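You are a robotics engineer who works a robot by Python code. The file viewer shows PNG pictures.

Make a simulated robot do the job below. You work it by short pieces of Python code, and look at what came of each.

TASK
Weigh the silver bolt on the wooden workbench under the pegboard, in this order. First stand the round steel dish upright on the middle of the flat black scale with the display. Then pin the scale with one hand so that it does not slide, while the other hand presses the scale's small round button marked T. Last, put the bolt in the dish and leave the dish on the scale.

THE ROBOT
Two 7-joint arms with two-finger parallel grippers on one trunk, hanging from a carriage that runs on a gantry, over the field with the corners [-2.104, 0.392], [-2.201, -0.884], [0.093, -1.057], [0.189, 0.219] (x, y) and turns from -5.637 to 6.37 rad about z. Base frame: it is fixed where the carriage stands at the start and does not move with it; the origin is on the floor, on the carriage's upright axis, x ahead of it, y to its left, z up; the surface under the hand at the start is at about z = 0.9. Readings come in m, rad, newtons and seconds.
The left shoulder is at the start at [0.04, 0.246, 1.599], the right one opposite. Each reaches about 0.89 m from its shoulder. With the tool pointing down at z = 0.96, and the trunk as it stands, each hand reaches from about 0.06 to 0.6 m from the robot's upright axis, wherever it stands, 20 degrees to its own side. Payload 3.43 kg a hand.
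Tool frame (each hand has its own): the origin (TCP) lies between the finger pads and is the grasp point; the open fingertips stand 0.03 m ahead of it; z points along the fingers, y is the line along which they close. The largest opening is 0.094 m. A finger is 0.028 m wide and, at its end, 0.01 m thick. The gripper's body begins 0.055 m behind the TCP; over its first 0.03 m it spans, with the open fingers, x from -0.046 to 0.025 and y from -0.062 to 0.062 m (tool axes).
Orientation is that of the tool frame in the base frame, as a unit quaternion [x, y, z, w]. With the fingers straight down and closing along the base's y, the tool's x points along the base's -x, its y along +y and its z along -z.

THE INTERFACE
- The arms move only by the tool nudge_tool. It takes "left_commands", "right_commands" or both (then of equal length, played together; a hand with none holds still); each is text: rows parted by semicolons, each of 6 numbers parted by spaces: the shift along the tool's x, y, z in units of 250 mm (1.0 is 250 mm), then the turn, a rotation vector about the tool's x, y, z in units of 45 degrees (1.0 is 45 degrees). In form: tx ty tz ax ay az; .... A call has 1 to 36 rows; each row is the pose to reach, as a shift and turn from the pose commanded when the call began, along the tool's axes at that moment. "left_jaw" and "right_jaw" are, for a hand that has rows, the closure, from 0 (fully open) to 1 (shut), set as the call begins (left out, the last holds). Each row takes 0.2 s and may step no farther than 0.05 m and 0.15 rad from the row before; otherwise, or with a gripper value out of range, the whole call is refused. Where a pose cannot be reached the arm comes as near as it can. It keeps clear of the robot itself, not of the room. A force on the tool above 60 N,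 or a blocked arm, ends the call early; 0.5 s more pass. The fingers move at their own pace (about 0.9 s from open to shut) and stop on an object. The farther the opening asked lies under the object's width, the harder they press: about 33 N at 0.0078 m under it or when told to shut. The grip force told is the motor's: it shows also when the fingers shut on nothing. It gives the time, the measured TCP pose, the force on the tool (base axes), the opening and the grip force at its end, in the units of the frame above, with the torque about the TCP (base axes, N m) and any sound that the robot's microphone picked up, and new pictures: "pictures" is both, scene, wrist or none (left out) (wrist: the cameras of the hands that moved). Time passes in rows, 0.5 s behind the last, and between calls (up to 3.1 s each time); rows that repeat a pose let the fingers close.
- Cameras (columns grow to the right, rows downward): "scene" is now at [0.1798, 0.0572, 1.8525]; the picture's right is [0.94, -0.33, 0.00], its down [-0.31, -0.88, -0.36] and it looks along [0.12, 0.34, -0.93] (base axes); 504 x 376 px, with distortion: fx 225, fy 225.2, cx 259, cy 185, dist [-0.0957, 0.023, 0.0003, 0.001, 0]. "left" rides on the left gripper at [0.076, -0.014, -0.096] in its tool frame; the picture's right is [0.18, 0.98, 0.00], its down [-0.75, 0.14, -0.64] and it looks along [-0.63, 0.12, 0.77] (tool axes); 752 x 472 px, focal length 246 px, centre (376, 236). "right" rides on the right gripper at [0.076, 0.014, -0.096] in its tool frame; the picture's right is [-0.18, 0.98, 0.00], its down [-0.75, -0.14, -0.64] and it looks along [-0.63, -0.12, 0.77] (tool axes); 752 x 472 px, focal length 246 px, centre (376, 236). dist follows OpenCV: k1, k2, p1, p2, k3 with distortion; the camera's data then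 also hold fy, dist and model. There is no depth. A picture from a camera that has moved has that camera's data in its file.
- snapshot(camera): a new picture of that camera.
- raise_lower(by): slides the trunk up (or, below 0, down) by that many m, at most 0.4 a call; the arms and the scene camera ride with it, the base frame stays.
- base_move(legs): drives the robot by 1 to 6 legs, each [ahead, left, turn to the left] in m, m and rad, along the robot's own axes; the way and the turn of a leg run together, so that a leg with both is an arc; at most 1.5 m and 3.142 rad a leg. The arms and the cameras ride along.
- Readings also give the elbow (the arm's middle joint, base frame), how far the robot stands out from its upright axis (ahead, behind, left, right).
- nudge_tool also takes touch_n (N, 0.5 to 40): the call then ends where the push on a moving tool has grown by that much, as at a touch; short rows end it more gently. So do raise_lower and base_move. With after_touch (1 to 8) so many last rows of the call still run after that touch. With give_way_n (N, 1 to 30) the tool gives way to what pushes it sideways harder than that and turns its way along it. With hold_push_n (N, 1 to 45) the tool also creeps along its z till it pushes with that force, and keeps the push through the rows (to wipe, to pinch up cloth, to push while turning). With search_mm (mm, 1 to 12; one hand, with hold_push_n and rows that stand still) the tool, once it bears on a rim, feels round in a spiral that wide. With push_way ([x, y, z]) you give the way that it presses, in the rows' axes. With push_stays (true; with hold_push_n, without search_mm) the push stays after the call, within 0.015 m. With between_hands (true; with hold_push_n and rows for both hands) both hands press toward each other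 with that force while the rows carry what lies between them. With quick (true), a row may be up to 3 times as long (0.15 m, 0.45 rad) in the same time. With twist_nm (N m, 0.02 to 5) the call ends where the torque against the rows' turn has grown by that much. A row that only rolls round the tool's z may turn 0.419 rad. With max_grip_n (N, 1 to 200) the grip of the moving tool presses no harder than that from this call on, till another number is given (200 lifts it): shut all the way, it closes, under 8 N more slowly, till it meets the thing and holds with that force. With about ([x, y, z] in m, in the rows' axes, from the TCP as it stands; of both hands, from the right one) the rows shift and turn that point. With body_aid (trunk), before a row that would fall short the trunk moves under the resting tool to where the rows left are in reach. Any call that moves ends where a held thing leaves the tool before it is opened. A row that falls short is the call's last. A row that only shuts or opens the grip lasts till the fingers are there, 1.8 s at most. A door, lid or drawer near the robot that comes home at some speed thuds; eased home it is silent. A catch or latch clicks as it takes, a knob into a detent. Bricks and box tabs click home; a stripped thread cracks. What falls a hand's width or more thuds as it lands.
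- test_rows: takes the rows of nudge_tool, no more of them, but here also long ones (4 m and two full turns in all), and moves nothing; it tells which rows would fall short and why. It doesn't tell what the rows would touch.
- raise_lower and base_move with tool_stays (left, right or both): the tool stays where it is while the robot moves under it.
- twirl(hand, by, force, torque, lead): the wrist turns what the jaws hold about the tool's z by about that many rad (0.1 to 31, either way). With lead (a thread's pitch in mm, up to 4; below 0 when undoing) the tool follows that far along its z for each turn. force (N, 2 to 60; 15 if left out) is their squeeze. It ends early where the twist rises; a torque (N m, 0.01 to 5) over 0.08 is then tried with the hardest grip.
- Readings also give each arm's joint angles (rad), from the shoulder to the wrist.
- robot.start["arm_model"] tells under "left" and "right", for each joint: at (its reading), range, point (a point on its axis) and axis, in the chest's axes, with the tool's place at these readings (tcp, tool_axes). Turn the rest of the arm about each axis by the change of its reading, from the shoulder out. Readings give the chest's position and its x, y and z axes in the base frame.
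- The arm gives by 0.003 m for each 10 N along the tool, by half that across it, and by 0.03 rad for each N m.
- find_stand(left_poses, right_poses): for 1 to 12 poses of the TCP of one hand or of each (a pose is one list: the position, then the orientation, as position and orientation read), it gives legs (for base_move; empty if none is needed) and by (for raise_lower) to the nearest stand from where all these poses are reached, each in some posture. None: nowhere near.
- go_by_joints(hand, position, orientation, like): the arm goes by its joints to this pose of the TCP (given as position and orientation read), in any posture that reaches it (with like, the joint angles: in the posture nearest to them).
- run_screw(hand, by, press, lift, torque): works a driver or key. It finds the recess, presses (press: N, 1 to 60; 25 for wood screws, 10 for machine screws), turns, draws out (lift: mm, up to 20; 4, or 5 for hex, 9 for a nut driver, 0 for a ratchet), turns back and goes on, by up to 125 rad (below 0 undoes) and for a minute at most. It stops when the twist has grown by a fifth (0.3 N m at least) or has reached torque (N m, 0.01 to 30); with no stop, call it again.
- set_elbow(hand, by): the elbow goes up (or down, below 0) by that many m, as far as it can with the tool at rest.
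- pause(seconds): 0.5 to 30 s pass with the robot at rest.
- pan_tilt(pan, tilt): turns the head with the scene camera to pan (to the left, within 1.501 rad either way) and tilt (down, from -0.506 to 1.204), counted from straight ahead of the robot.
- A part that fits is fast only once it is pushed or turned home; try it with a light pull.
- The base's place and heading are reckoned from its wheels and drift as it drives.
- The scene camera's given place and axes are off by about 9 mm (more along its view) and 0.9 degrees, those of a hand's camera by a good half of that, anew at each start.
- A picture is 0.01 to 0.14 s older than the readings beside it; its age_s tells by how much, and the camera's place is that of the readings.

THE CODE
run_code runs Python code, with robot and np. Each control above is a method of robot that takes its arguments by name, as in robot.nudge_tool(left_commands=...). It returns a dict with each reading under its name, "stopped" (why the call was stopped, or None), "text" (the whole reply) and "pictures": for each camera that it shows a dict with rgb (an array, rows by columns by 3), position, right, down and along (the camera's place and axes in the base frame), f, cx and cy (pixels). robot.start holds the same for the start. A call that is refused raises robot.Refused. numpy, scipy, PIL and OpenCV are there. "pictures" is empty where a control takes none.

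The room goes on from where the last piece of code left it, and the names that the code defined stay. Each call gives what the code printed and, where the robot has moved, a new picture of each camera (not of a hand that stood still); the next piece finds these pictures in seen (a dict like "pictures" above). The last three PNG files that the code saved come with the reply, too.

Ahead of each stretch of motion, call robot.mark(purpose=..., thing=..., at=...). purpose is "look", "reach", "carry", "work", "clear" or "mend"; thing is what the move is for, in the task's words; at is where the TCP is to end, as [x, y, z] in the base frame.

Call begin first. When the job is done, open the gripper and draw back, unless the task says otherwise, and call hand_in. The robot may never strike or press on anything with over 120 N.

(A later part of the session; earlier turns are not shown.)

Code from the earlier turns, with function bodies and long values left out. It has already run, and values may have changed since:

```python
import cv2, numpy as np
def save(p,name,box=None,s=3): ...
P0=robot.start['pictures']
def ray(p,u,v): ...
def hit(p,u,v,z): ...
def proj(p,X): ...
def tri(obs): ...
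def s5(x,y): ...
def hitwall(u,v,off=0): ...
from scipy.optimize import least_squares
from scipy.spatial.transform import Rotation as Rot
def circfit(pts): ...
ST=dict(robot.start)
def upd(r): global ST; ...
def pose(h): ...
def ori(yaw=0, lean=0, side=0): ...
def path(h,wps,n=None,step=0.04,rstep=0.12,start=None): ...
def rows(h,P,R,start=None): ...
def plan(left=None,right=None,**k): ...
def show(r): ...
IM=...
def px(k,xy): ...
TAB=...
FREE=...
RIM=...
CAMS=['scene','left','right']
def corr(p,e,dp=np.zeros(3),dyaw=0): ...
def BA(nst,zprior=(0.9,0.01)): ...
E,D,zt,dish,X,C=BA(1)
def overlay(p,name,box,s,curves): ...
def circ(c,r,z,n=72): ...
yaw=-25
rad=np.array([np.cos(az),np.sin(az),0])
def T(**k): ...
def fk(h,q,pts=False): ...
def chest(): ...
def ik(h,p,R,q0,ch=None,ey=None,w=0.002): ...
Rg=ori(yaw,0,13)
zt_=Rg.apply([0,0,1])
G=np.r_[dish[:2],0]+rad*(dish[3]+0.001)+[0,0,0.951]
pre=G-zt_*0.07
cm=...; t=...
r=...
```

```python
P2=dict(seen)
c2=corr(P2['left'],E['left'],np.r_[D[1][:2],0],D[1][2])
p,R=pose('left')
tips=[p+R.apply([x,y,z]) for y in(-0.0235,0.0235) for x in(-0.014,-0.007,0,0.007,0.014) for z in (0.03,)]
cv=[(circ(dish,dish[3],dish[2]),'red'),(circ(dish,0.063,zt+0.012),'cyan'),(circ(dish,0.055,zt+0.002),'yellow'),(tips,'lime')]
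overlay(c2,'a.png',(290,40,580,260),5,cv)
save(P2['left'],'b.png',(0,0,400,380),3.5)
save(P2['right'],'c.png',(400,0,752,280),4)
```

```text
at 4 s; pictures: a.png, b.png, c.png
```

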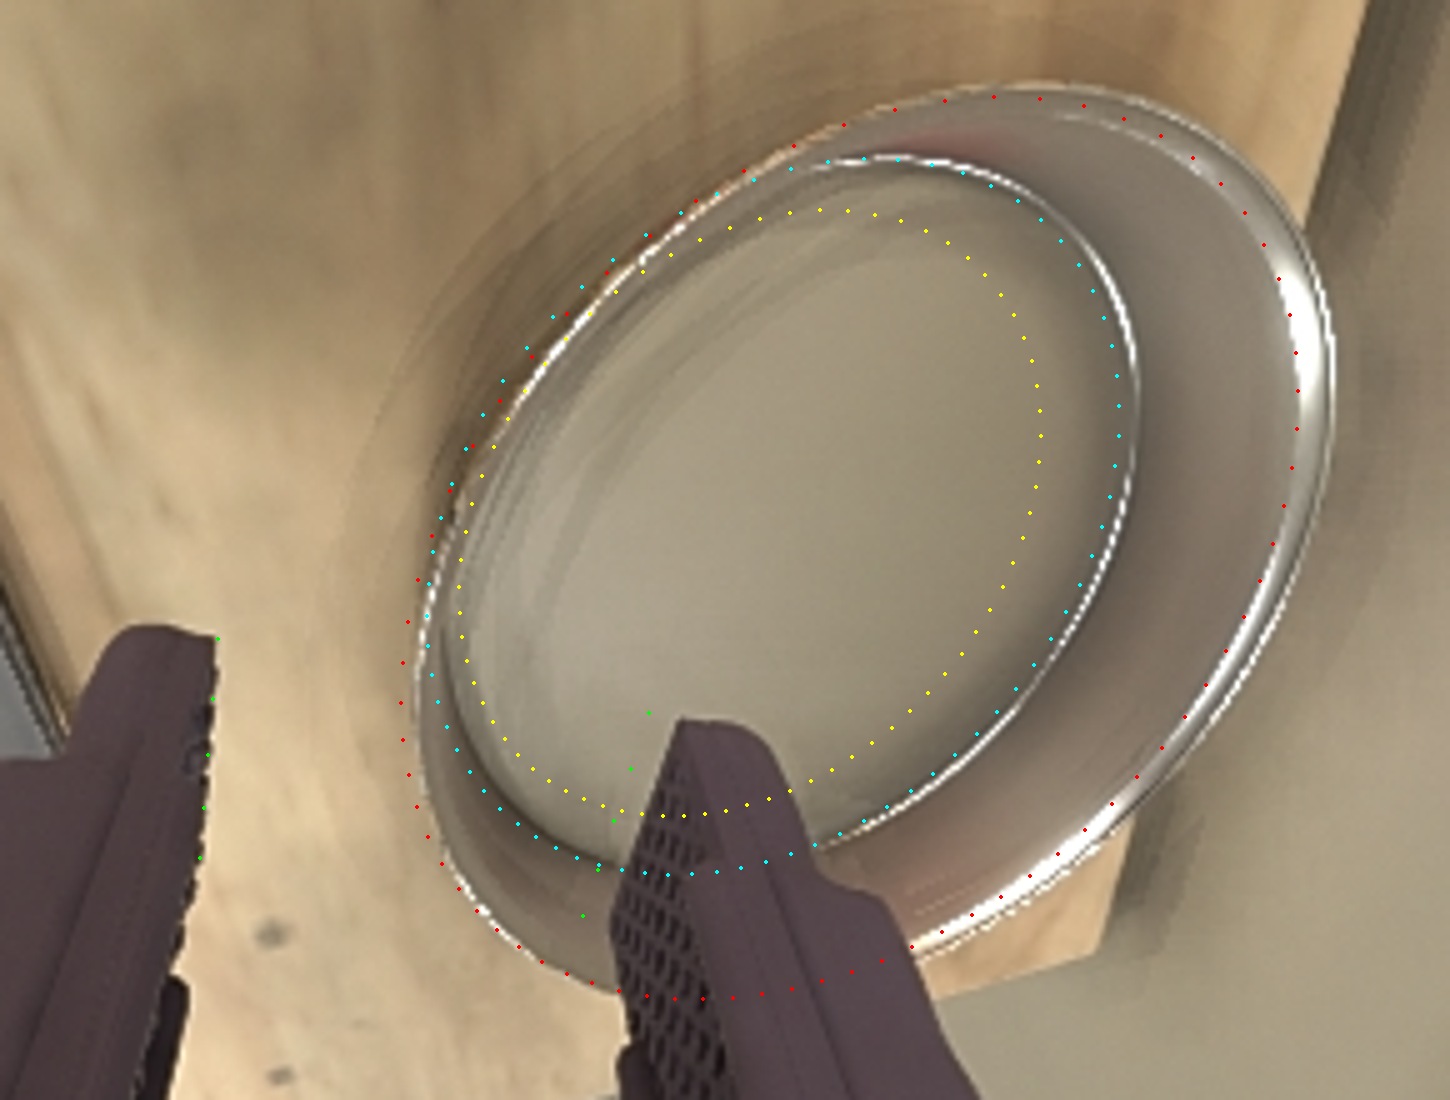

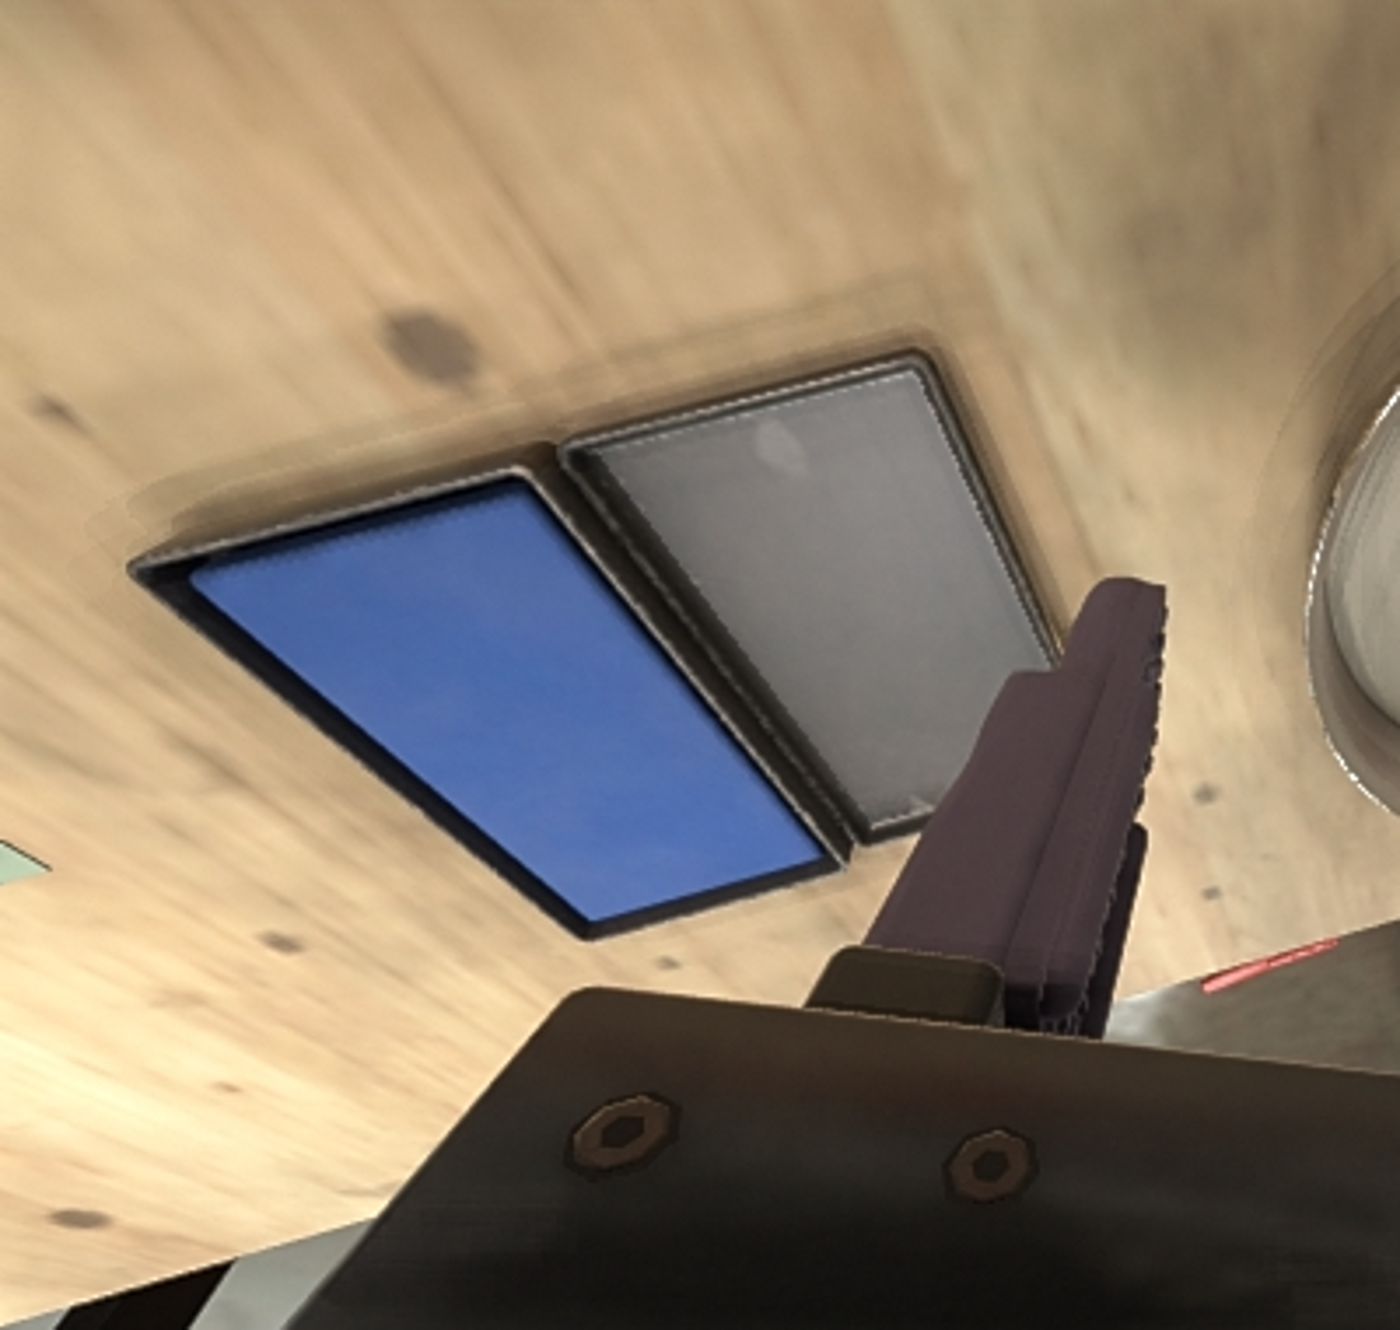

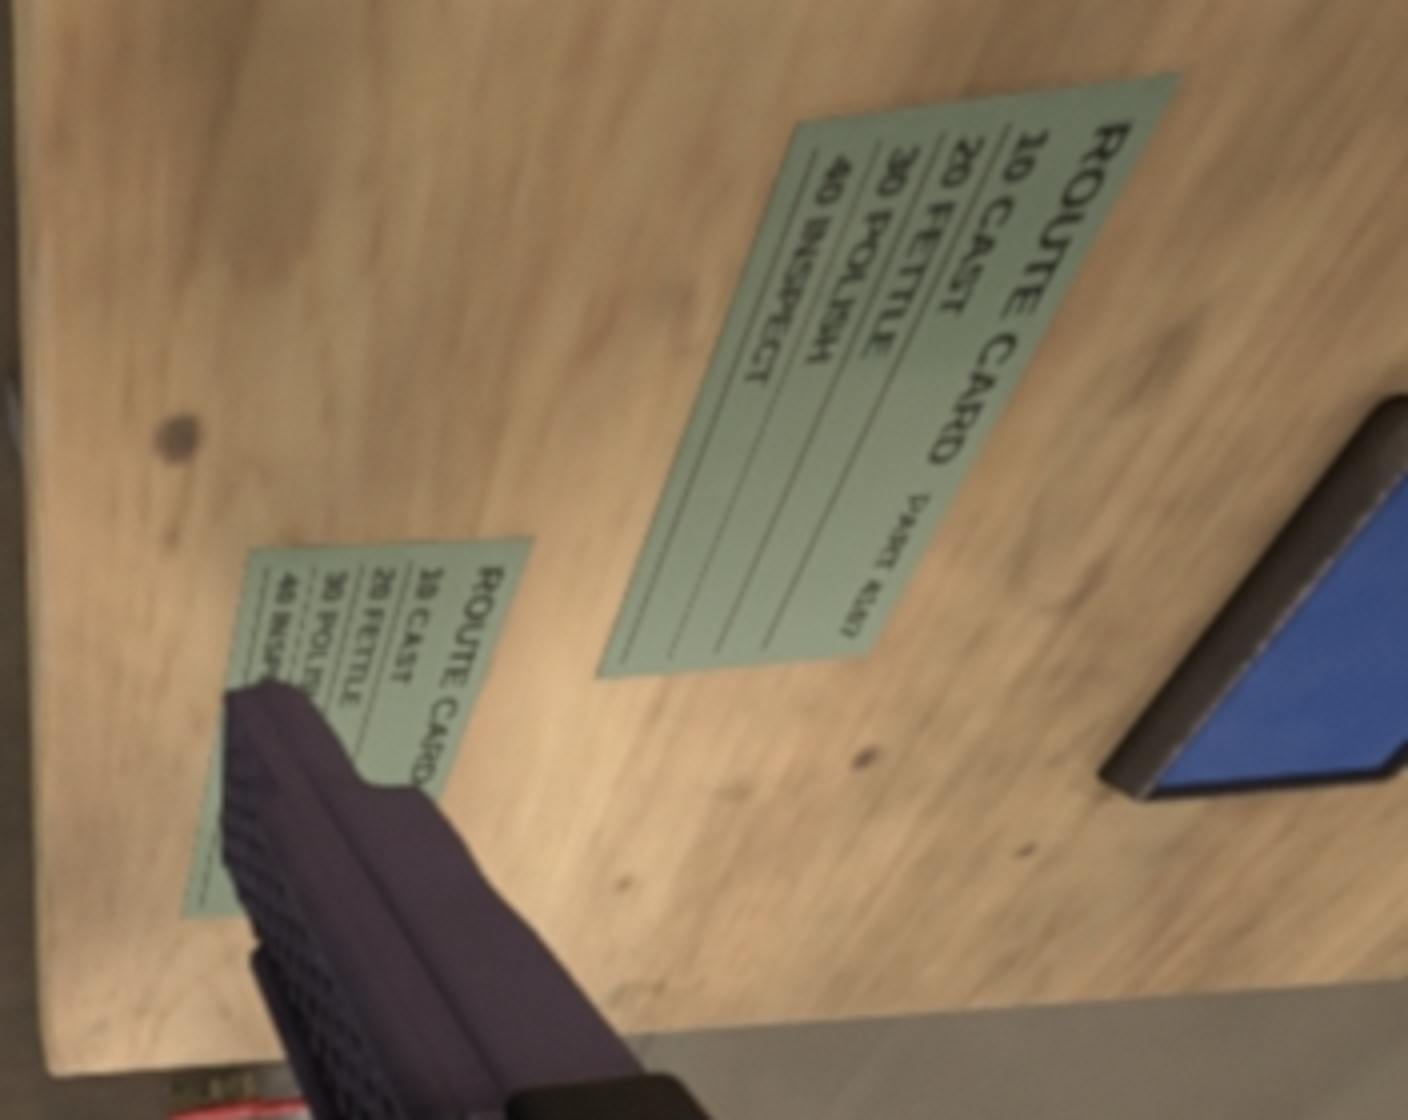

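```python
IM['L2']=('left',P2['left'],(0,0,3.5),1);IM['R2']=('right',P2['right'],(400,0,4),1)
TAB['K4']['L2']=(431,346);TAB['1D']['L2']=(52,870);TAB['K3']['L2']=(79,1219)
TAB['TB']['L2']=((290+1096/5)*3.5,(40+952/5)*3.5)
TAB['K8']=dict(R1=(522,456),L2=(282,941),R2=(865,758),R0=(525,682))
TAB['K9']=dict(R1=(925,472),L2=(1204,793),L1=(1033,684),S1=(817,325))
TAB['K10']=dict(R1=(894,538),L2=(1211,892),S1=(871,320))
TAB['K11']=dict(R1=(644,511),L2=(668,963),R2=(1025,851))
TAB['K12']=dict(R1=(648,207),L2=(52,408),R0=(622,529))
for n,q in {'K1':(178,438),'1A':(797,123),'1B':(1187,72),'1C':(596,680),'1D':(868,654),'2A':(250,549),'2B':(536,537),'2C':(182,919),'TF':(48,1078)}.items(): TAB[n]['R2']=q
RIM['L2']=[(290+x/5,40+y/5) for x,y in [(422,630),(440,555),(555,350),(640,262),(700,208),(900,108),(1040,87),(1180,122),(1290,235),(1322,350),(1300,545),(1215,725),(1100,838),(1000,905),(490,922),(425,780)]]
def toolpt(p_cam,rd,h,xyz): return np.array(rd[h+'_position'])+Rot.from_quat(rd[h+'_orientation']).apply(xyz)
# nominal mounts (tool frame) from the start data
MOUNT={}
for h in('left','right'):
    p=P0[h];R=Rot.from_quat(robot.start[h+'_orientation']).inv()
    MOUNT[h]=dict(p,position=np.array([0.076,-0.014 if h=='left' else 0.014,-0.096]),right=R.apply(p['right']),down=R.apply(p['down']),along=R.apply(p['along']))
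    print(h,R.apply(p['position']-np.array(robot.start[h+'_position'])))
FING=[('left',-0.047,(285.7,158.7)),('left',0.047,(468,191.3)),('left',-0.02355,(290+216/5,40+637/5)),('left',0.02355,(290+681/5,40+719/5)),('right',-0.047,(288,200.7)),('right',0.047,(456.3,173))]
def BA(nst,zprior=(0.9,0.01)):
    tn=list(TAB);fn=list(FREE);ks=list(IM)
    x0=np.r_[np.zeros(18),np.zeros(3*nst),0.9,0.71,0.38,0.944,0.075,0.013,0,0.03,np.zeros(6*len(ks)),
      np.concatenate([hit(IM[k][1],*px(k,q),0.9)[:2] for n in tn for k,q in [list(TAB[n].items())[0]]]),
      np.concatenate([hit(IM[k][1],*px(k,q),0.92) for n in fn for k,q in [list(FREE[n].items())[0]]])]
    def un(x):
        E={c:x[6*i:6*i+6] for i,c in enumerate(CAMS)};D=np.vstack([np.zeros(3),x[18:18+3*nst].reshape(-1,3)]);i=18+3*nst
        z=x[i];dish=x[i+1:i+5];F=x[i+5:i+8];i+=8
        N=x[i:i+6*len(ks)].reshape(-1,6);i+=6*len(ks)
        X={n:np.r_[x[i+2*j:i+2*j+2],z] for j,n in enumerate(tn)};i+=2*len(tn)
        X.update({n:x[i+3*j:i+3*j+3] for j,n in enumerate(fn)})
        C={k:corr(v[1],E[v[0]]+N[j],np.r_[D[v[3]][:2],0],D[v[3]][2]) for j,(k,v) in enumerate(IM.items())}
        return E,D,z,dish,X,C,F,N
    def res(x):
        E,D,z,dish,X,C,F,N=un(x);o=[]
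        for n,ob in {**TAB,**FREE}.items():
            for k,q in ob.items(): o+=list((proj(C[k],X[n])[0]-px(k,q))/0.6)
        for k,pts in RIM.items():
            for u,v in pts:
                h=hit(C[k],u,v,dish[2]);o.append((np.linalg.norm(h[:2]-dish[:2])-dish[3])/(0.004*np.linalg.norm(h-C[k]['position'])))
        for h,y,uv in FING:
            o+=list((proj(corr(MOUNT[h],E[h]),[F[0],y+np.sign(y)*F[1],F[2]])[0]-uv)/1.0)
        o+=list((F-[0.013,0,0.03])/[0.002,0.001,0.001])
        for c in CAMS:
            s=1 if c=='scene' else .55
            o+=list(E[c][:3]/(0.006*s))+list(E[c][3:]/(0.009*s))
        o+=list((N/np.r_[[0.0007]*3,[0.001]*3]).ravel())
        o+=list((D[1:]/[0.003,0.003,0.003]).ravel());o.append((z-zprior[0])/zprior[1])
        return np.array(o)
    s=least_squares(res,x0,loss='soft_l1',x_scale=0.01,max_nfev=25)
    print('rms',np.sqrt(np.mean(s.fun**2)),'max',np.abs(s.fun).max())
    return un(s.x)
E,D,zt,dish,X,C,F,N=BA(1)
print(E,D,zt,dish,F);print({k:X[k] for k in FREE})
cv=[(circ(dish,dish[3],dish[2]),'red'),(circ(dish,0.064,zt+0.012),'cyan'),(circ(dish,0.055,zt+0.002),'yellow')]
overlay(C['L2'],'a.png',(290,40,580,260),5,cv)
fil=[(290+x/5,40+y/5) for x,y in [(830,163),(900,157),(1000,180),(1100,265),(1135,360),(1120,520),(1080,615),(1000,725),(900,808),(840,840)]]
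for z in(0.005,0.008,0.012,0.016): print(z,circfit([hit(C['L2'],u,v,zt+z) for u,v in fil]))
```

```text
left [ 0.0743 -0.0144 -0.0959]
right [ 0.077   0.0147 -0.0965]
rms 1.458714605190116 max 15.100464998032711
{'scene': array([ 0.0008,  0.0025,  0.0013, -0.001 ,  0.0036,  0.0104]), 'left': array([-0.0009,  0.0019,  0.0118,  0.0036,  0.0049, -0.0042]), 'right': array([ 0.0015, -0.0022,  0.002 , -0.0017,  0.0072, -0.0049])} [[ 0.      0.      0.    ]
 [ 0.0017  0.0034 -0.0007]] 0.9010487943682904 [0.7149 0.3828 0.9435 0.0735] [0.0112 0.0009 0.0294]
{'T': array([ 0.2852, -0.042 ,  0.9208]), 'logo': array([0.4624, 0.0088, 0.9202]), 'ball': array([0.5161, 0.2015, 0.9308]), 'dA': array([0.2754, 0.0445, 0.9195]), 'dB': array([0.3   , 0.043 , 0.9207]), 'dC': array([ 0.2989, -0.0182,  0.9183]), 'dD': array([ 0.2742, -0.0174,  0.9191])}
0.005 (array([0.7209, 0.387 ]), np.float64(0.06595669979661486), np.float64(0.00011176632938627918))
0.008 (array([0.719 , 0.3857]), np.float64(0.06494703454656608), np.float64(0.00011005541026427767))
0.012 (array([0.7165, 0.3839]), np.float64(0.06360081421318313), np.float64(0.00010777418476826452))
0.016 (array([0.7141, 0.3822]), np.float64(0.06225459387978436), np.float64(0.00010549295927227721))
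at 4 s; pictures: a.png
```

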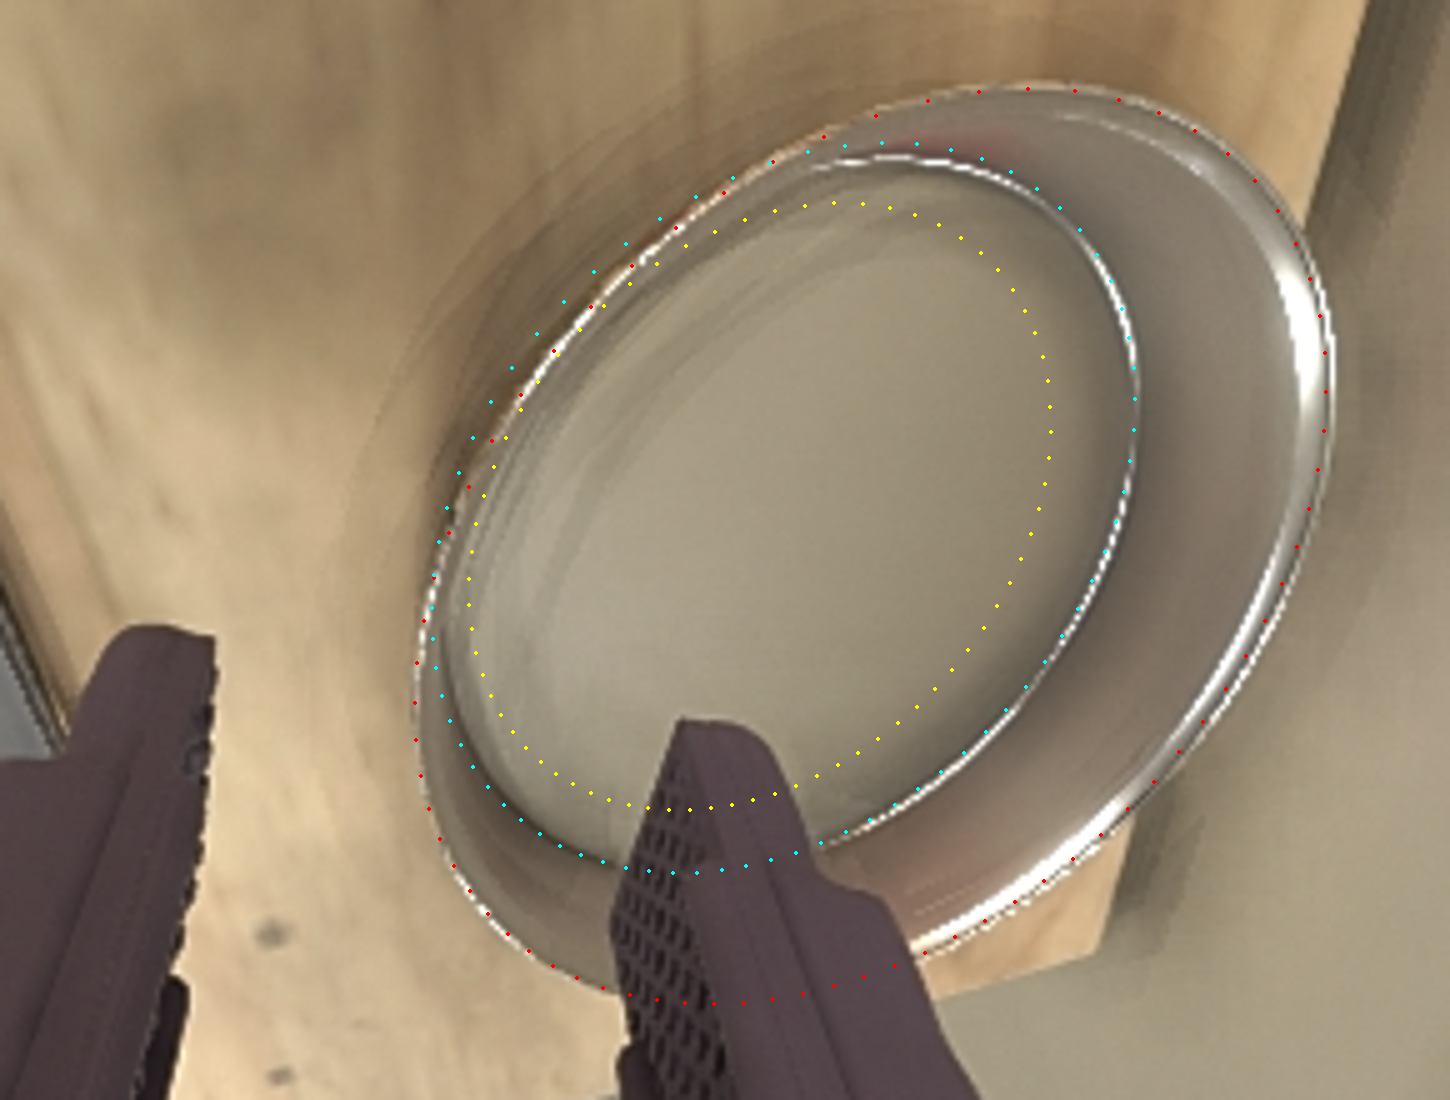

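```python
_ls=least_squares
def least_squares(f,x0,**k):
    if k.get('loss')=='soft_l1':
        s=_ls(f,x0,method='lm',max_nfev=len(x0)*12)
        return s
    return _ls(f,x0,**k)
E,D,zt,dish,X,C,F,N=BA(1)
print(E,D,zt,dish,F);print({k:X[k] for k in FREE});print(N)
for z in(0.005,0.008,0.012,0.016): print(z,circfit([hit(C['L2'],u,v,zt+z) for u,v in fil]))
```

```text
rms 0.5034874964584825 max 2.800757802812688
{'scene': array([-0.0023,  0.0026,  0.0022, -0.0013,  0.0063,  0.0186]), 'left': array([-0.0002,  0.0019,  0.0089,  0.0036, -0.0008,  0.0004]), 'right': array([ 0.0019, -0.0023, -0.0015,  0.0008,  0.0015, -0.0016])} [[ 0.      0.      0.    ]
 [-0.0002  0.0006 -0.0005]] 0.9046192075675417 [0.7114 0.3781 0.9463 0.0732] [0.0122 0.0015 0.0291]
{'T': array([ 0.2802, -0.0419,  0.9245]), 'logo': array([0.4572, 0.0072, 0.9241]), 'ball': array([0.4973, 0.1943, 0.9653]), 'dA': array([0.2713, 0.0439, 0.9225]), 'dB': array([0.2957, 0.0425, 0.924 ]), 'dC': array([ 0.2943, -0.0192,  0.921 ]), 'dD': array([ 0.2696, -0.0179,  0.9221])}
[[ 0.     -0.0001 -0.      0.0002  0.0001  0.0001]
 [ 0.0003 -0.0003  0.      0.0003  0.0003  0.0002]
 [-0.0003 -0.      0.0005  0.     -0.0004 -0.0002]
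 [-0.0001  0.0001  0.     -0.0002 -0.0001  0.0001]
 [ 0.0001 -0.0002 -0.0001 -0.     -0.0004  0.    ]
 [ 0.0003  0.001  -0.0006 -0.0004  0.0003  0.0001]
 [-0.0007 -0.0002  0.      0.0001  0.     -0.0002]
 [ 0.0004 -0.      0.0002  0.0001  0.0002  0.0001]]
0.005 (array([0.7168, 0.3819]), np.float64(0.06545955265311683), np.float64(0.00011541009594019334))
0.008 (array([0.715 , 0.3806]), np.float64(0.06445274500936596), np.float64(0.00011363501862835089))
0.012 (array([0.7125, 0.3789]), np.float64(0.06311033481769451), np.float64(0.00011126824887920428))
0.016 (array([0.71  , 0.3771]), np.float64(0.061767924626031444), np.float64(0.00010890147913006229))
at 4 s; pictures: none, as the robot has not moved
```

```python
print('lid corners',hit(C['L2'],920/3.5,350/3.5,zt+0.008),hit(C['L2'],1055/3.5,655/3.5,zt+0.008))
G=np.r_[dish[:2],0]+rad*0.0725+[0,0,0.952]
cm=plan(left=[(G,Rg)],step=0.02)
print(robot.test_rows(**cm)['text'])
robot.mark(purpose='reach',thing='round steel dish',at=[float(x) for x in G])
r=upd(robot.nudge_tool(**cm,left_jaw=0.66));print(r['stopped'],r['left_position'],r['left_contact_force'],r['left_width'],G)
if not r['stopped'] and np.linalg.norm(r['left_contact_force'])<3:
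    r=upd(robot.nudge_tool(left_commands='0 0 0 0 0 0',left_jaw=1.0));print(r['text'])
```

```text
lid corners [0.628  0.2552 0.9126] [0.6958 0.2497 0.9126]
every row is in reach
None [0.6789, 0.3105, 0.952] [-1.3, -1.3, 1.2] 0.0325 [0.6808 0.3124 0.952 ]
t: 7.5
left_position: [0.6831, 0.3131, 0.9551]
left_orientation: [0.212, 0.969, 0.121, 0.027]
left_contact_force: [-0.3, 0.9, 3.7]
left_mean force: [-2.36, 0.17, 1.91]
left_torque: [0.62, -0.22, 0.13]
left_width: 0.0031
left_grasp_force: 33.4
left_joint angles: [0.288, 0.192, -0.183, 0.965, 0.007, -1.145, -0.302]
left_elbow: [0.3319, 0.2768, 1.287]
right_position: [0.5809, -0.2501, 1.0803]
right_orientation: [0.0, 1.0, 0.0, -0.001]
right_contact_force: [0.2, 1.0, -1.1]
right_mean force: [0.14, -0.17, -0.03]
right_torque: [-0.02, 0.0, -0.01]
right_width: 0.0941
right_grasp_force: 0.1
right_joint angles: [-0.051, 0.024, -0.117, 1.738, 0.159, -1.686, -0.04]
right_elbow: [0.2183, -0.2801, 1.2593]
left joints allow a turn about the tool's z of: [5.061, -6.109]
trunk travel left (down, up): [-0.752, 0.029]
robot x, y, heading: [0.169, -0.0287, 0.003]
stands out: [0.557, 0.094, 0.383, 0.306]
chest position: [0.1678, -0.0295, 1.5993]
chest axes: [[1.0, 0.0, 0.0002], [0.0, 1.0, 0.0004], [-0.0002, -0.0004, 1.0]]
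head pan, tilt: [1.237, 1.201]
stopped in row 1 (left hand): the held thing left the tool; the commanded pose is now the measured one
at 7 s; pictures: scene, left
```

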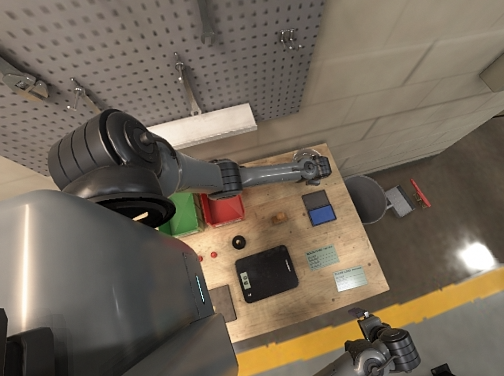

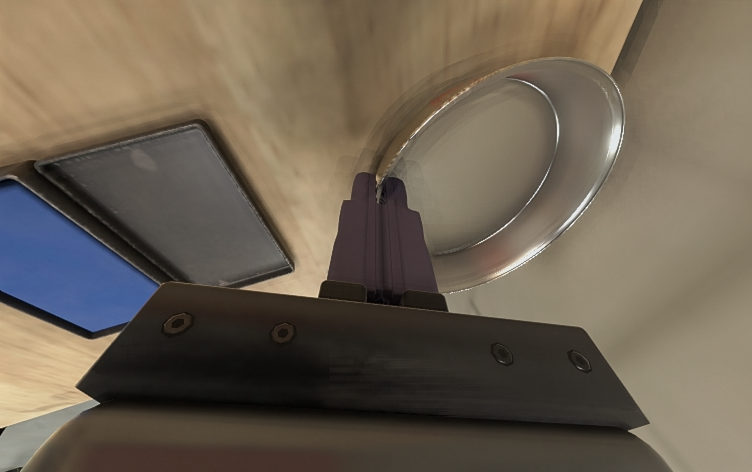

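```python
P3=dict(seen)
DD=(np.r_[D[1][:2],0],D[1][2])
c3=corr(P3['left'],E['left'],*DD)
overlay(c3,'a.png',(330,40,640,310),4.5,[(circ(dish,dish[3],dish[2]),'red')])
save(P3['left'],'b.png',(340,140,440,260),10)
```

```text
at 7 s; pictures: a.png, b.png
```

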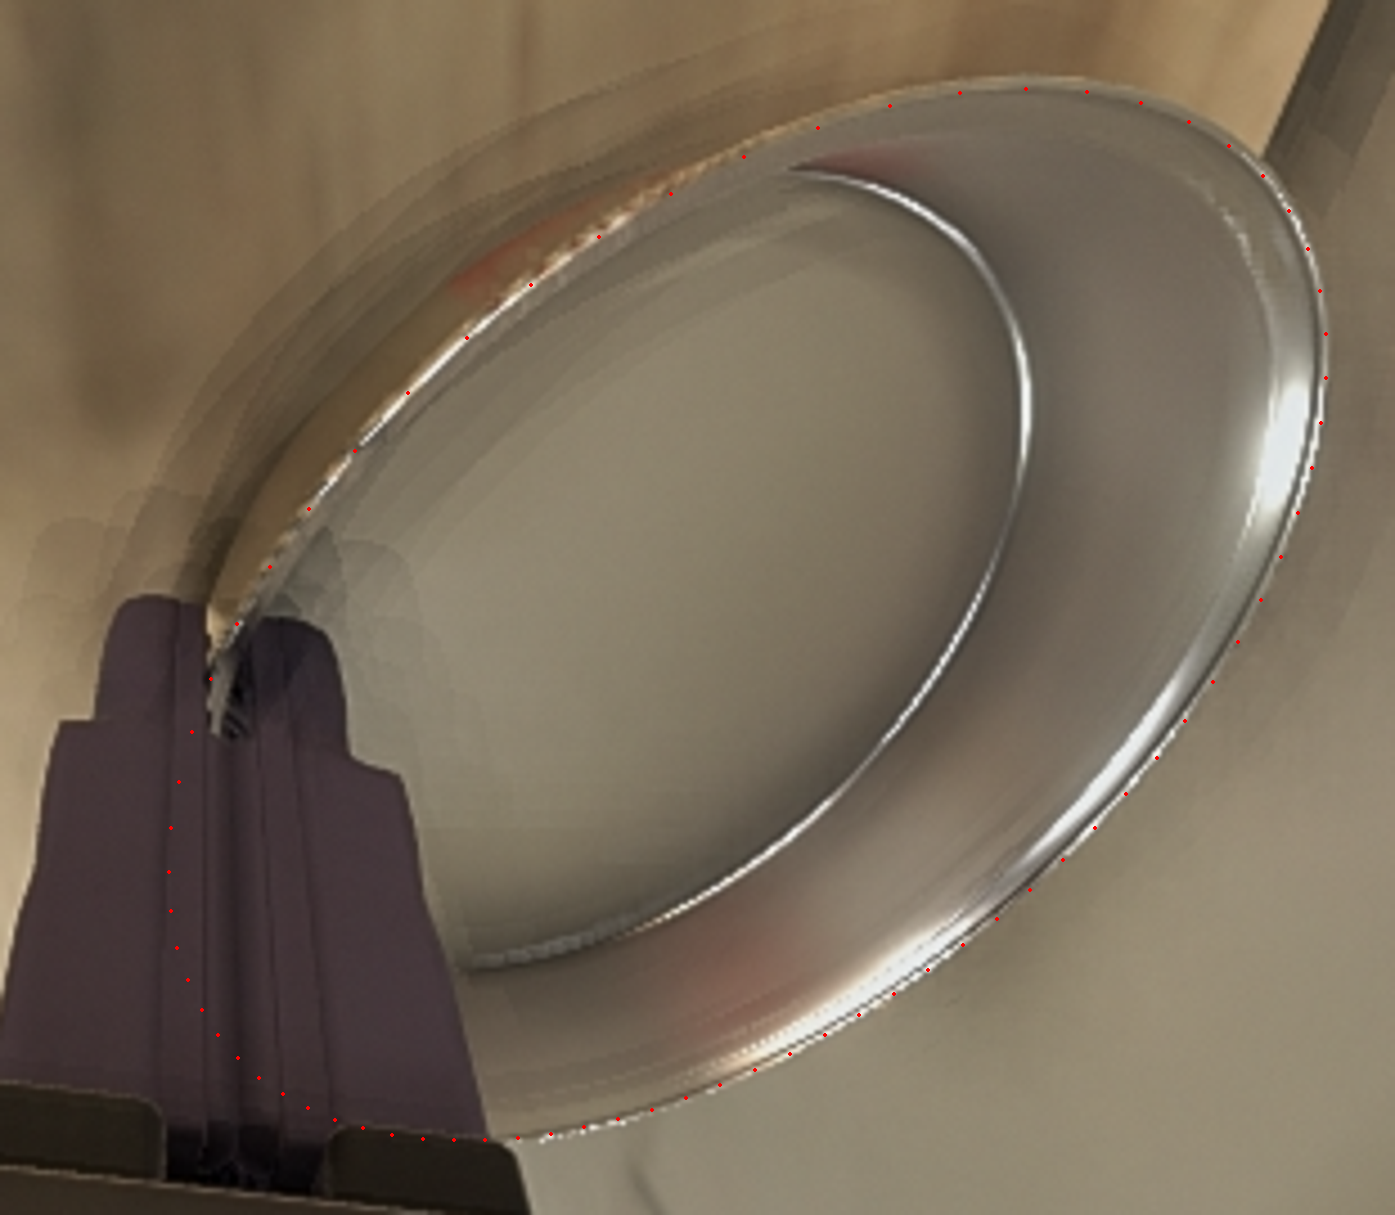

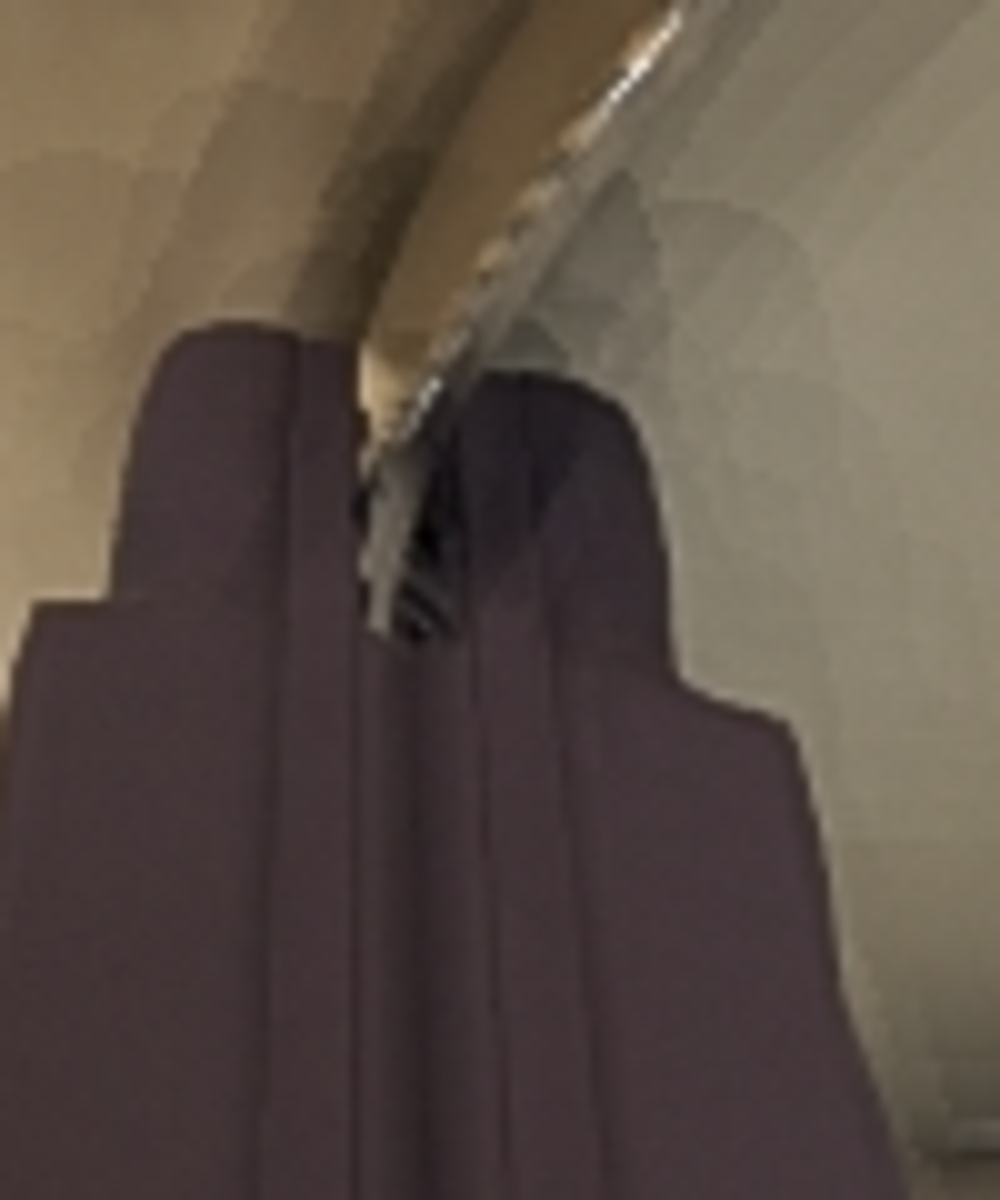

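```python
def rrect(c,a,b,th,rc,z,n=120):
    pts=[]
    for k,(sx,sy) in enumerate([(1,1),(-1,1),(-1,-1),(1,-1)]):
        for t in np.linspace(0,np.pi/2,6): pts.append([sx*(a-rc)+rc*np.cos(t+k*np.pi/2),sy*(b-rc)+rc*np.sin(t+k*np.pi/2)])
    pts=np.array(pts+[pts[0]]);out=[]
    for i in range(len(pts)-1):
        m=max(1,int(np.linalg.norm(pts[i+1]-pts[i])/0.006))
        out+=[pts[i]+(pts[i+1]-pts[i])*j/m for j in range(m)]
    out=np.array(out)@np.array([[np.cos(th),np.sin(th)],[-np.sin(th),np.cos(th)]])+c
    return np.c_[out,np.full(len(out),z)]
def sdf(P,c,a,b,th,rc):
    q=(P[:,:2]-c)@np.array([[np.cos(th),-np.sin(th)],[np.sin(th),np.cos(th)]])
    d=np.abs(q)-[a-rc,b-rc];return np.linalg.norm(np.maximum(d,0),axis=1)+np.minimum(d.max(1),0)-rc
edge={'L0':[(27,215),(120,380),(250,600),(380,825),(450,880),(690,917),(60,177),(300,235),(600,305),(700,337),(750,400),(790,570),(803,618)],
'L1':[(100,5),(160,100),(230,140),(400,178),(600,217),(635,205),(632,130),(615,30)],
'R0':[(97,5),(160,180),(228,350),(270,390),(400,372),(520,352),(543,310),(528,150),(512,10)]}
EP=np.array([hit(C[k],*px(k,q),0.923) for k in edge for q in edge[k]])
s=_ls(lambda x:sdf(EP,x[:2],*x[2:]),[0.37,0.01,0.11,0.08,-0.06,0.018]);SC=s.x;print(SC,s.fun*1000)
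overlay(C['S2'] if 'S2' in C else corr(P3['scene'],E['scene'],*DD),'a.png',(220,230,320,315),12,[(rrect(SC[:2],*SC[2:],0.923),'red'),(circ(SC,0.073,0.923),'cyan')])
for yw in(-25,-60,-90):
    az=np.radians(yw-90);rd=np.array([np.cos(az),np.sin(az),0])
    for bx in (0.0,-0.1,-0.15):
        ch=(np.array([bx,-0.03,1.598]),Rot.identity())
        print(yw,bx,ik('left',np.r_[SC[:2],0.974]+rd*0.0725,ori(yw,0,16),np.array(ST['left_joint angles']),ch=ch))
```

```text
[ 0.3676  0.0104  0.1082  0.0826 -0.0399  0.0189] [ 0.3593 -0.3635 -0.4438  0.4858 -0.4399 -2.1691  0.2091 -0.4714 -0.0603
  0.2756 -0.31   -0.5467  0.0228  0.2396  0.2856  0.6572  1.347  -0.1025
 -0.4062  0.033   0.4337 -0.3806  0.9259 -0.9226 -0.1198  0.6202  0.3489
 -0.9834  0.7005  0.7757]
-25 0.0 (array([ 0.2071, -0.0444, -1.1376,  1.1786,  0.4958, -1.4725,  0.1902]), np.float64(2.111823420374521e-05), array([0.1222, 0.1729, 1.2707]))
-25 -0.1 (array([ 0.3631, -0.2241, -0.8952,  0.8211,  0.4291, -1.3246,  0.0496]), np.float64(1.0027818624625116e-05), array([0.0737, 0.1172, 1.3012]))
-25 -0.15 (array([ 0.5319, -0.3411, -0.7602,  0.4934,  0.3222, -1.1857,  0.0721]), np.float64(4.142072288020177e-05), array([0.0678, 0.0826, 1.3405]))
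-60 0.0 (array([ 0.1598,  0.1964, -1.24  ,  1.4602,  0.3027, -1.3701, -0.1097]), np.float64(2.2492694887237897e-05), array([0.1038, 0.2533, 1.2659]))
-60 -0.1 (array([ 0.2363,  0.0521, -0.9981,  1.2277,  0.1918, -1.2916, -0.2481]), np.float64(1.2737192481550604e-05), array([0.036 , 0.2076, 1.2717]))
-60 -0.15 (array([ 0.3153, -0.0312, -0.8997,  1.0597,  0.149 , -1.2338, -0.3048]), np.float64(7.882858218069639e-06), array([0.0132, 0.1812, 1.2828]))
-90 0.0 (array([ 0.0775,  0.3665, -1.1513,  1.6214,  0.1121, -1.2052, -0.4952]), np.float64(2.0301122832609367e-05), array([0.0779, 0.311 , 1.2734]))
-90 -0.1 (array([ 0.1563,  0.218 , -0.9059,  1.4107, -0.0905, -1.1621, -0.5639]), np.float64(1.0679762442701538e-05), array([0.0113, 0.2655, 1.269 ]))
-90 -0.15 (array([ 0.2359,  0.1411, -0.823 ,  1.2635, -0.1488, -1.1262, -0.606 ]), np.float64(6.47877565731518e-06), array([-0.0102,  0.2412,  1.2737]))
at 7 s; pictures: a.png
```

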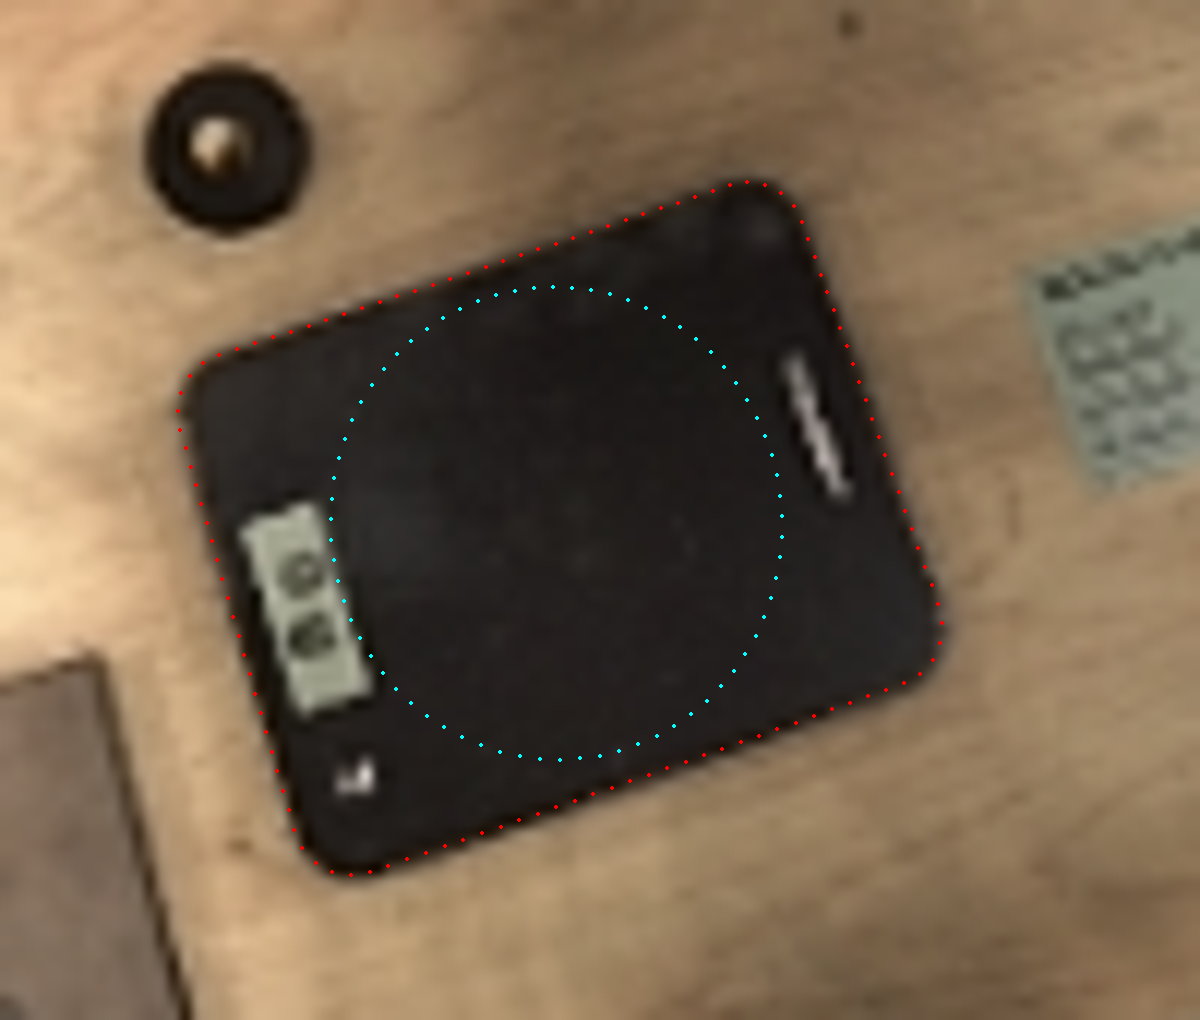

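```python
p,R=pose('left')
wps=[(p+[-0.003,-0.006,0.055],ori(-27,0,17)),([0.65,0.20,1.05],ori(-50,0,17)),([0.57,0.013,1.04],ori(-90,0,17))]
cm=plan(left=wps,step=0.03,rstep=0.11)
t=robot.test_rows(**cm)['text'];print(t,cm['left_commands'].count(';')+1)
if t.startswith('every'):
    robot.mark(purpose='carry',thing='round steel dish',at=[0.302,0.012,0.974])
    r=upd(robot.nudge_tool(**cm));print(r['text'])
```

```text
every row is in reach 16
t: 11.0
left_position: [0.568, 0.0126, 1.0436]
left_orientation: [0.7, 0.7, 0.094, 0.108]
left_contact_force: [1.1, 0.0, -3.2]
left_torque: [-0.01, 0.24, 0.01]
left_width: 0.0024
left_grasp_force: 32.6
left_joint angles: [0.113, 0.243, -0.789, 1.637, -0.243, -1.323, -0.517]
left_elbow: [0.2664, 0.278, 1.2675]
right_position: [0.5801, -0.2513, 1.0791]
right_orientation: [0.0, 1.0, 0.0, -0.001]
right_contact_force: [-0.6, 0.3, 0.1]
right_torque: [0.01, 0.02, -0.01]
right_width: 0.0941
right_grasp_force: 0.1
right_joint angles: [-0.051, 0.024, -0.117, 1.738, 0.159, -1.686, -0.04]
right_elbow: [0.2183, -0.2801, 1.2593]
left joints allow a turn about the tool's z of: [4.538, -2.443]
trunk travel left (down, up): [-0.752, 0.029]
robot x, y, heading: [0.169, -0.0287, 0.003]
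stands out: [0.46, 0.094, 0.383, 0.307]
chest position: [0.1675, -0.0298, 1.5992]
chest axes: [[1.0, 0.0, -0.0002], [0.0, 1.0, 0.0], [0.0002, 0.0, 1.0]]
head pan, tilt: [1.237, 1.201]
at 11 s; pictures: scene, left
```

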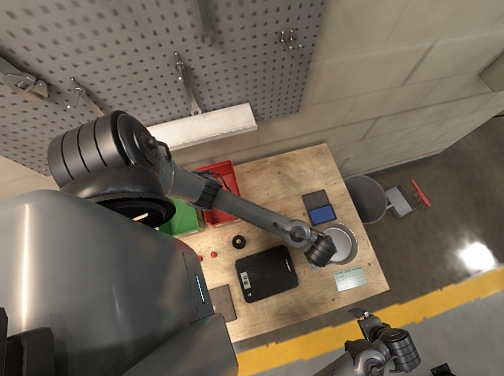

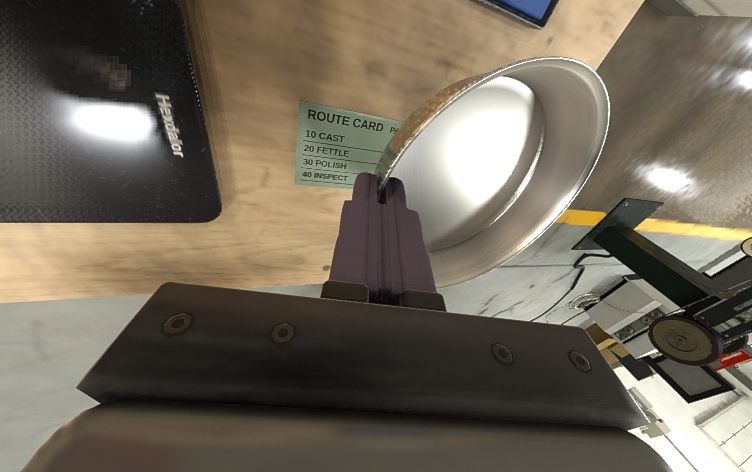

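```python
P4=dict(seen);ST4=dict(ST)
robot.mark(purpose='carry',thing='round steel dish',at=[0.302,0.012,0.974])
r=upd(robot.base_move(legs=[[-0.267,0,0]]));print(r['text'])
```

```text
t: 13.2
left_position: [0.3034, 0.0126, 1.0431]
left_orientation: [0.7, 0.699, 0.097, 0.107]
left_contact_force: [0.0, -0.2, -2.3]
left_torque: [0.02, 0.22, 0.02]
left_width: 0.0024
left_grasp_force: 32.7
left_joint angles: [0.12, 0.248, -0.803, 1.637, -0.232, -1.323, -0.511]
left_elbow: [0.0042, 0.2753, 1.2714]
right_position: [0.3171, -0.2506, 1.0792]
right_orientation: [0.0, 1.0, 0.0, -0.001]
right_contact_force: [0.6, 0.1, 0.0]
right_torque: [0.01, -0.02, -0.01]
right_width: 0.0941
right_grasp_force: 0.1
right_joint angles: [-0.051, 0.024, -0.117, 1.738, 0.159, -1.686, -0.04]
right_elbow: [-0.0403, -0.282, 1.2601]
trunk travel left (down, up): [-0.752, 0.029]
robot x, y, heading: [-0.0965, -0.0327, -0.002]
stands out: [0.46, 0.094, 0.385, 0.307]
chest position: [-0.0972, -0.0292, 1.5987]
chest axes: [[1.0, 0.0, -0.0002], [0.0, 1.0, 0.0], [0.0002, 0.0, 1.0]]
head pan, tilt: [1.237, 1.201]
at 13 s; pictures: scene, right, left
```

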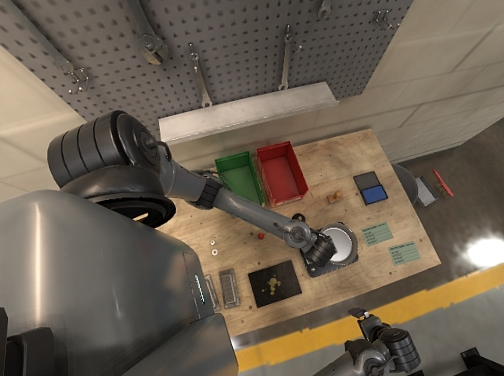

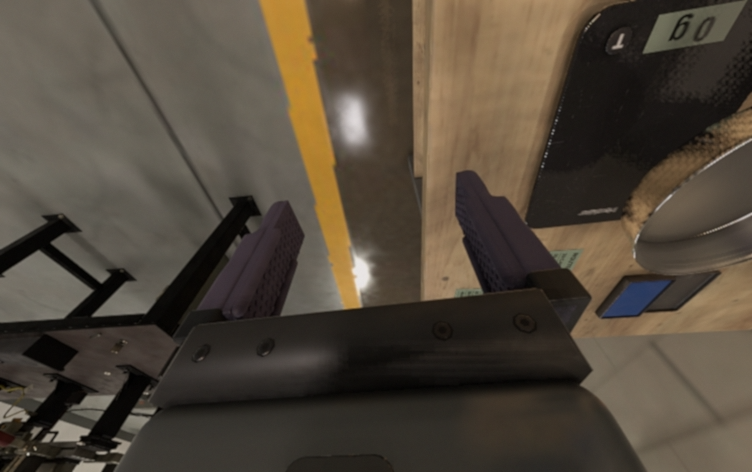

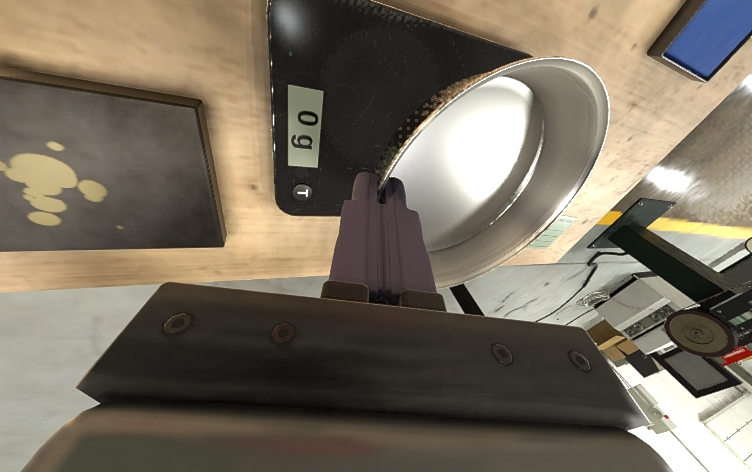

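```python
P5=dict(seen);ST5=dict(ST)
c5=corr(P5['left'],E['left'],*DD);c5r=corr(P5['right'],E['right'],*DD)
sc=[(rrect(SC[:2],*SC[2:],0.923),'red'),([X[k] for k in('T','dA','dB','dC','dD')],'cyan')]
overlay(c5,'a.png',(250,0,630,300),4,sc)
overlay(c5r,'b.png',(500,0,752,290),4.5,sc)
save(P5['scene'],'c.png',(170,200,370,350),7)
```

```text
at 13 s; pictures: a.png, b.png, c.png
```

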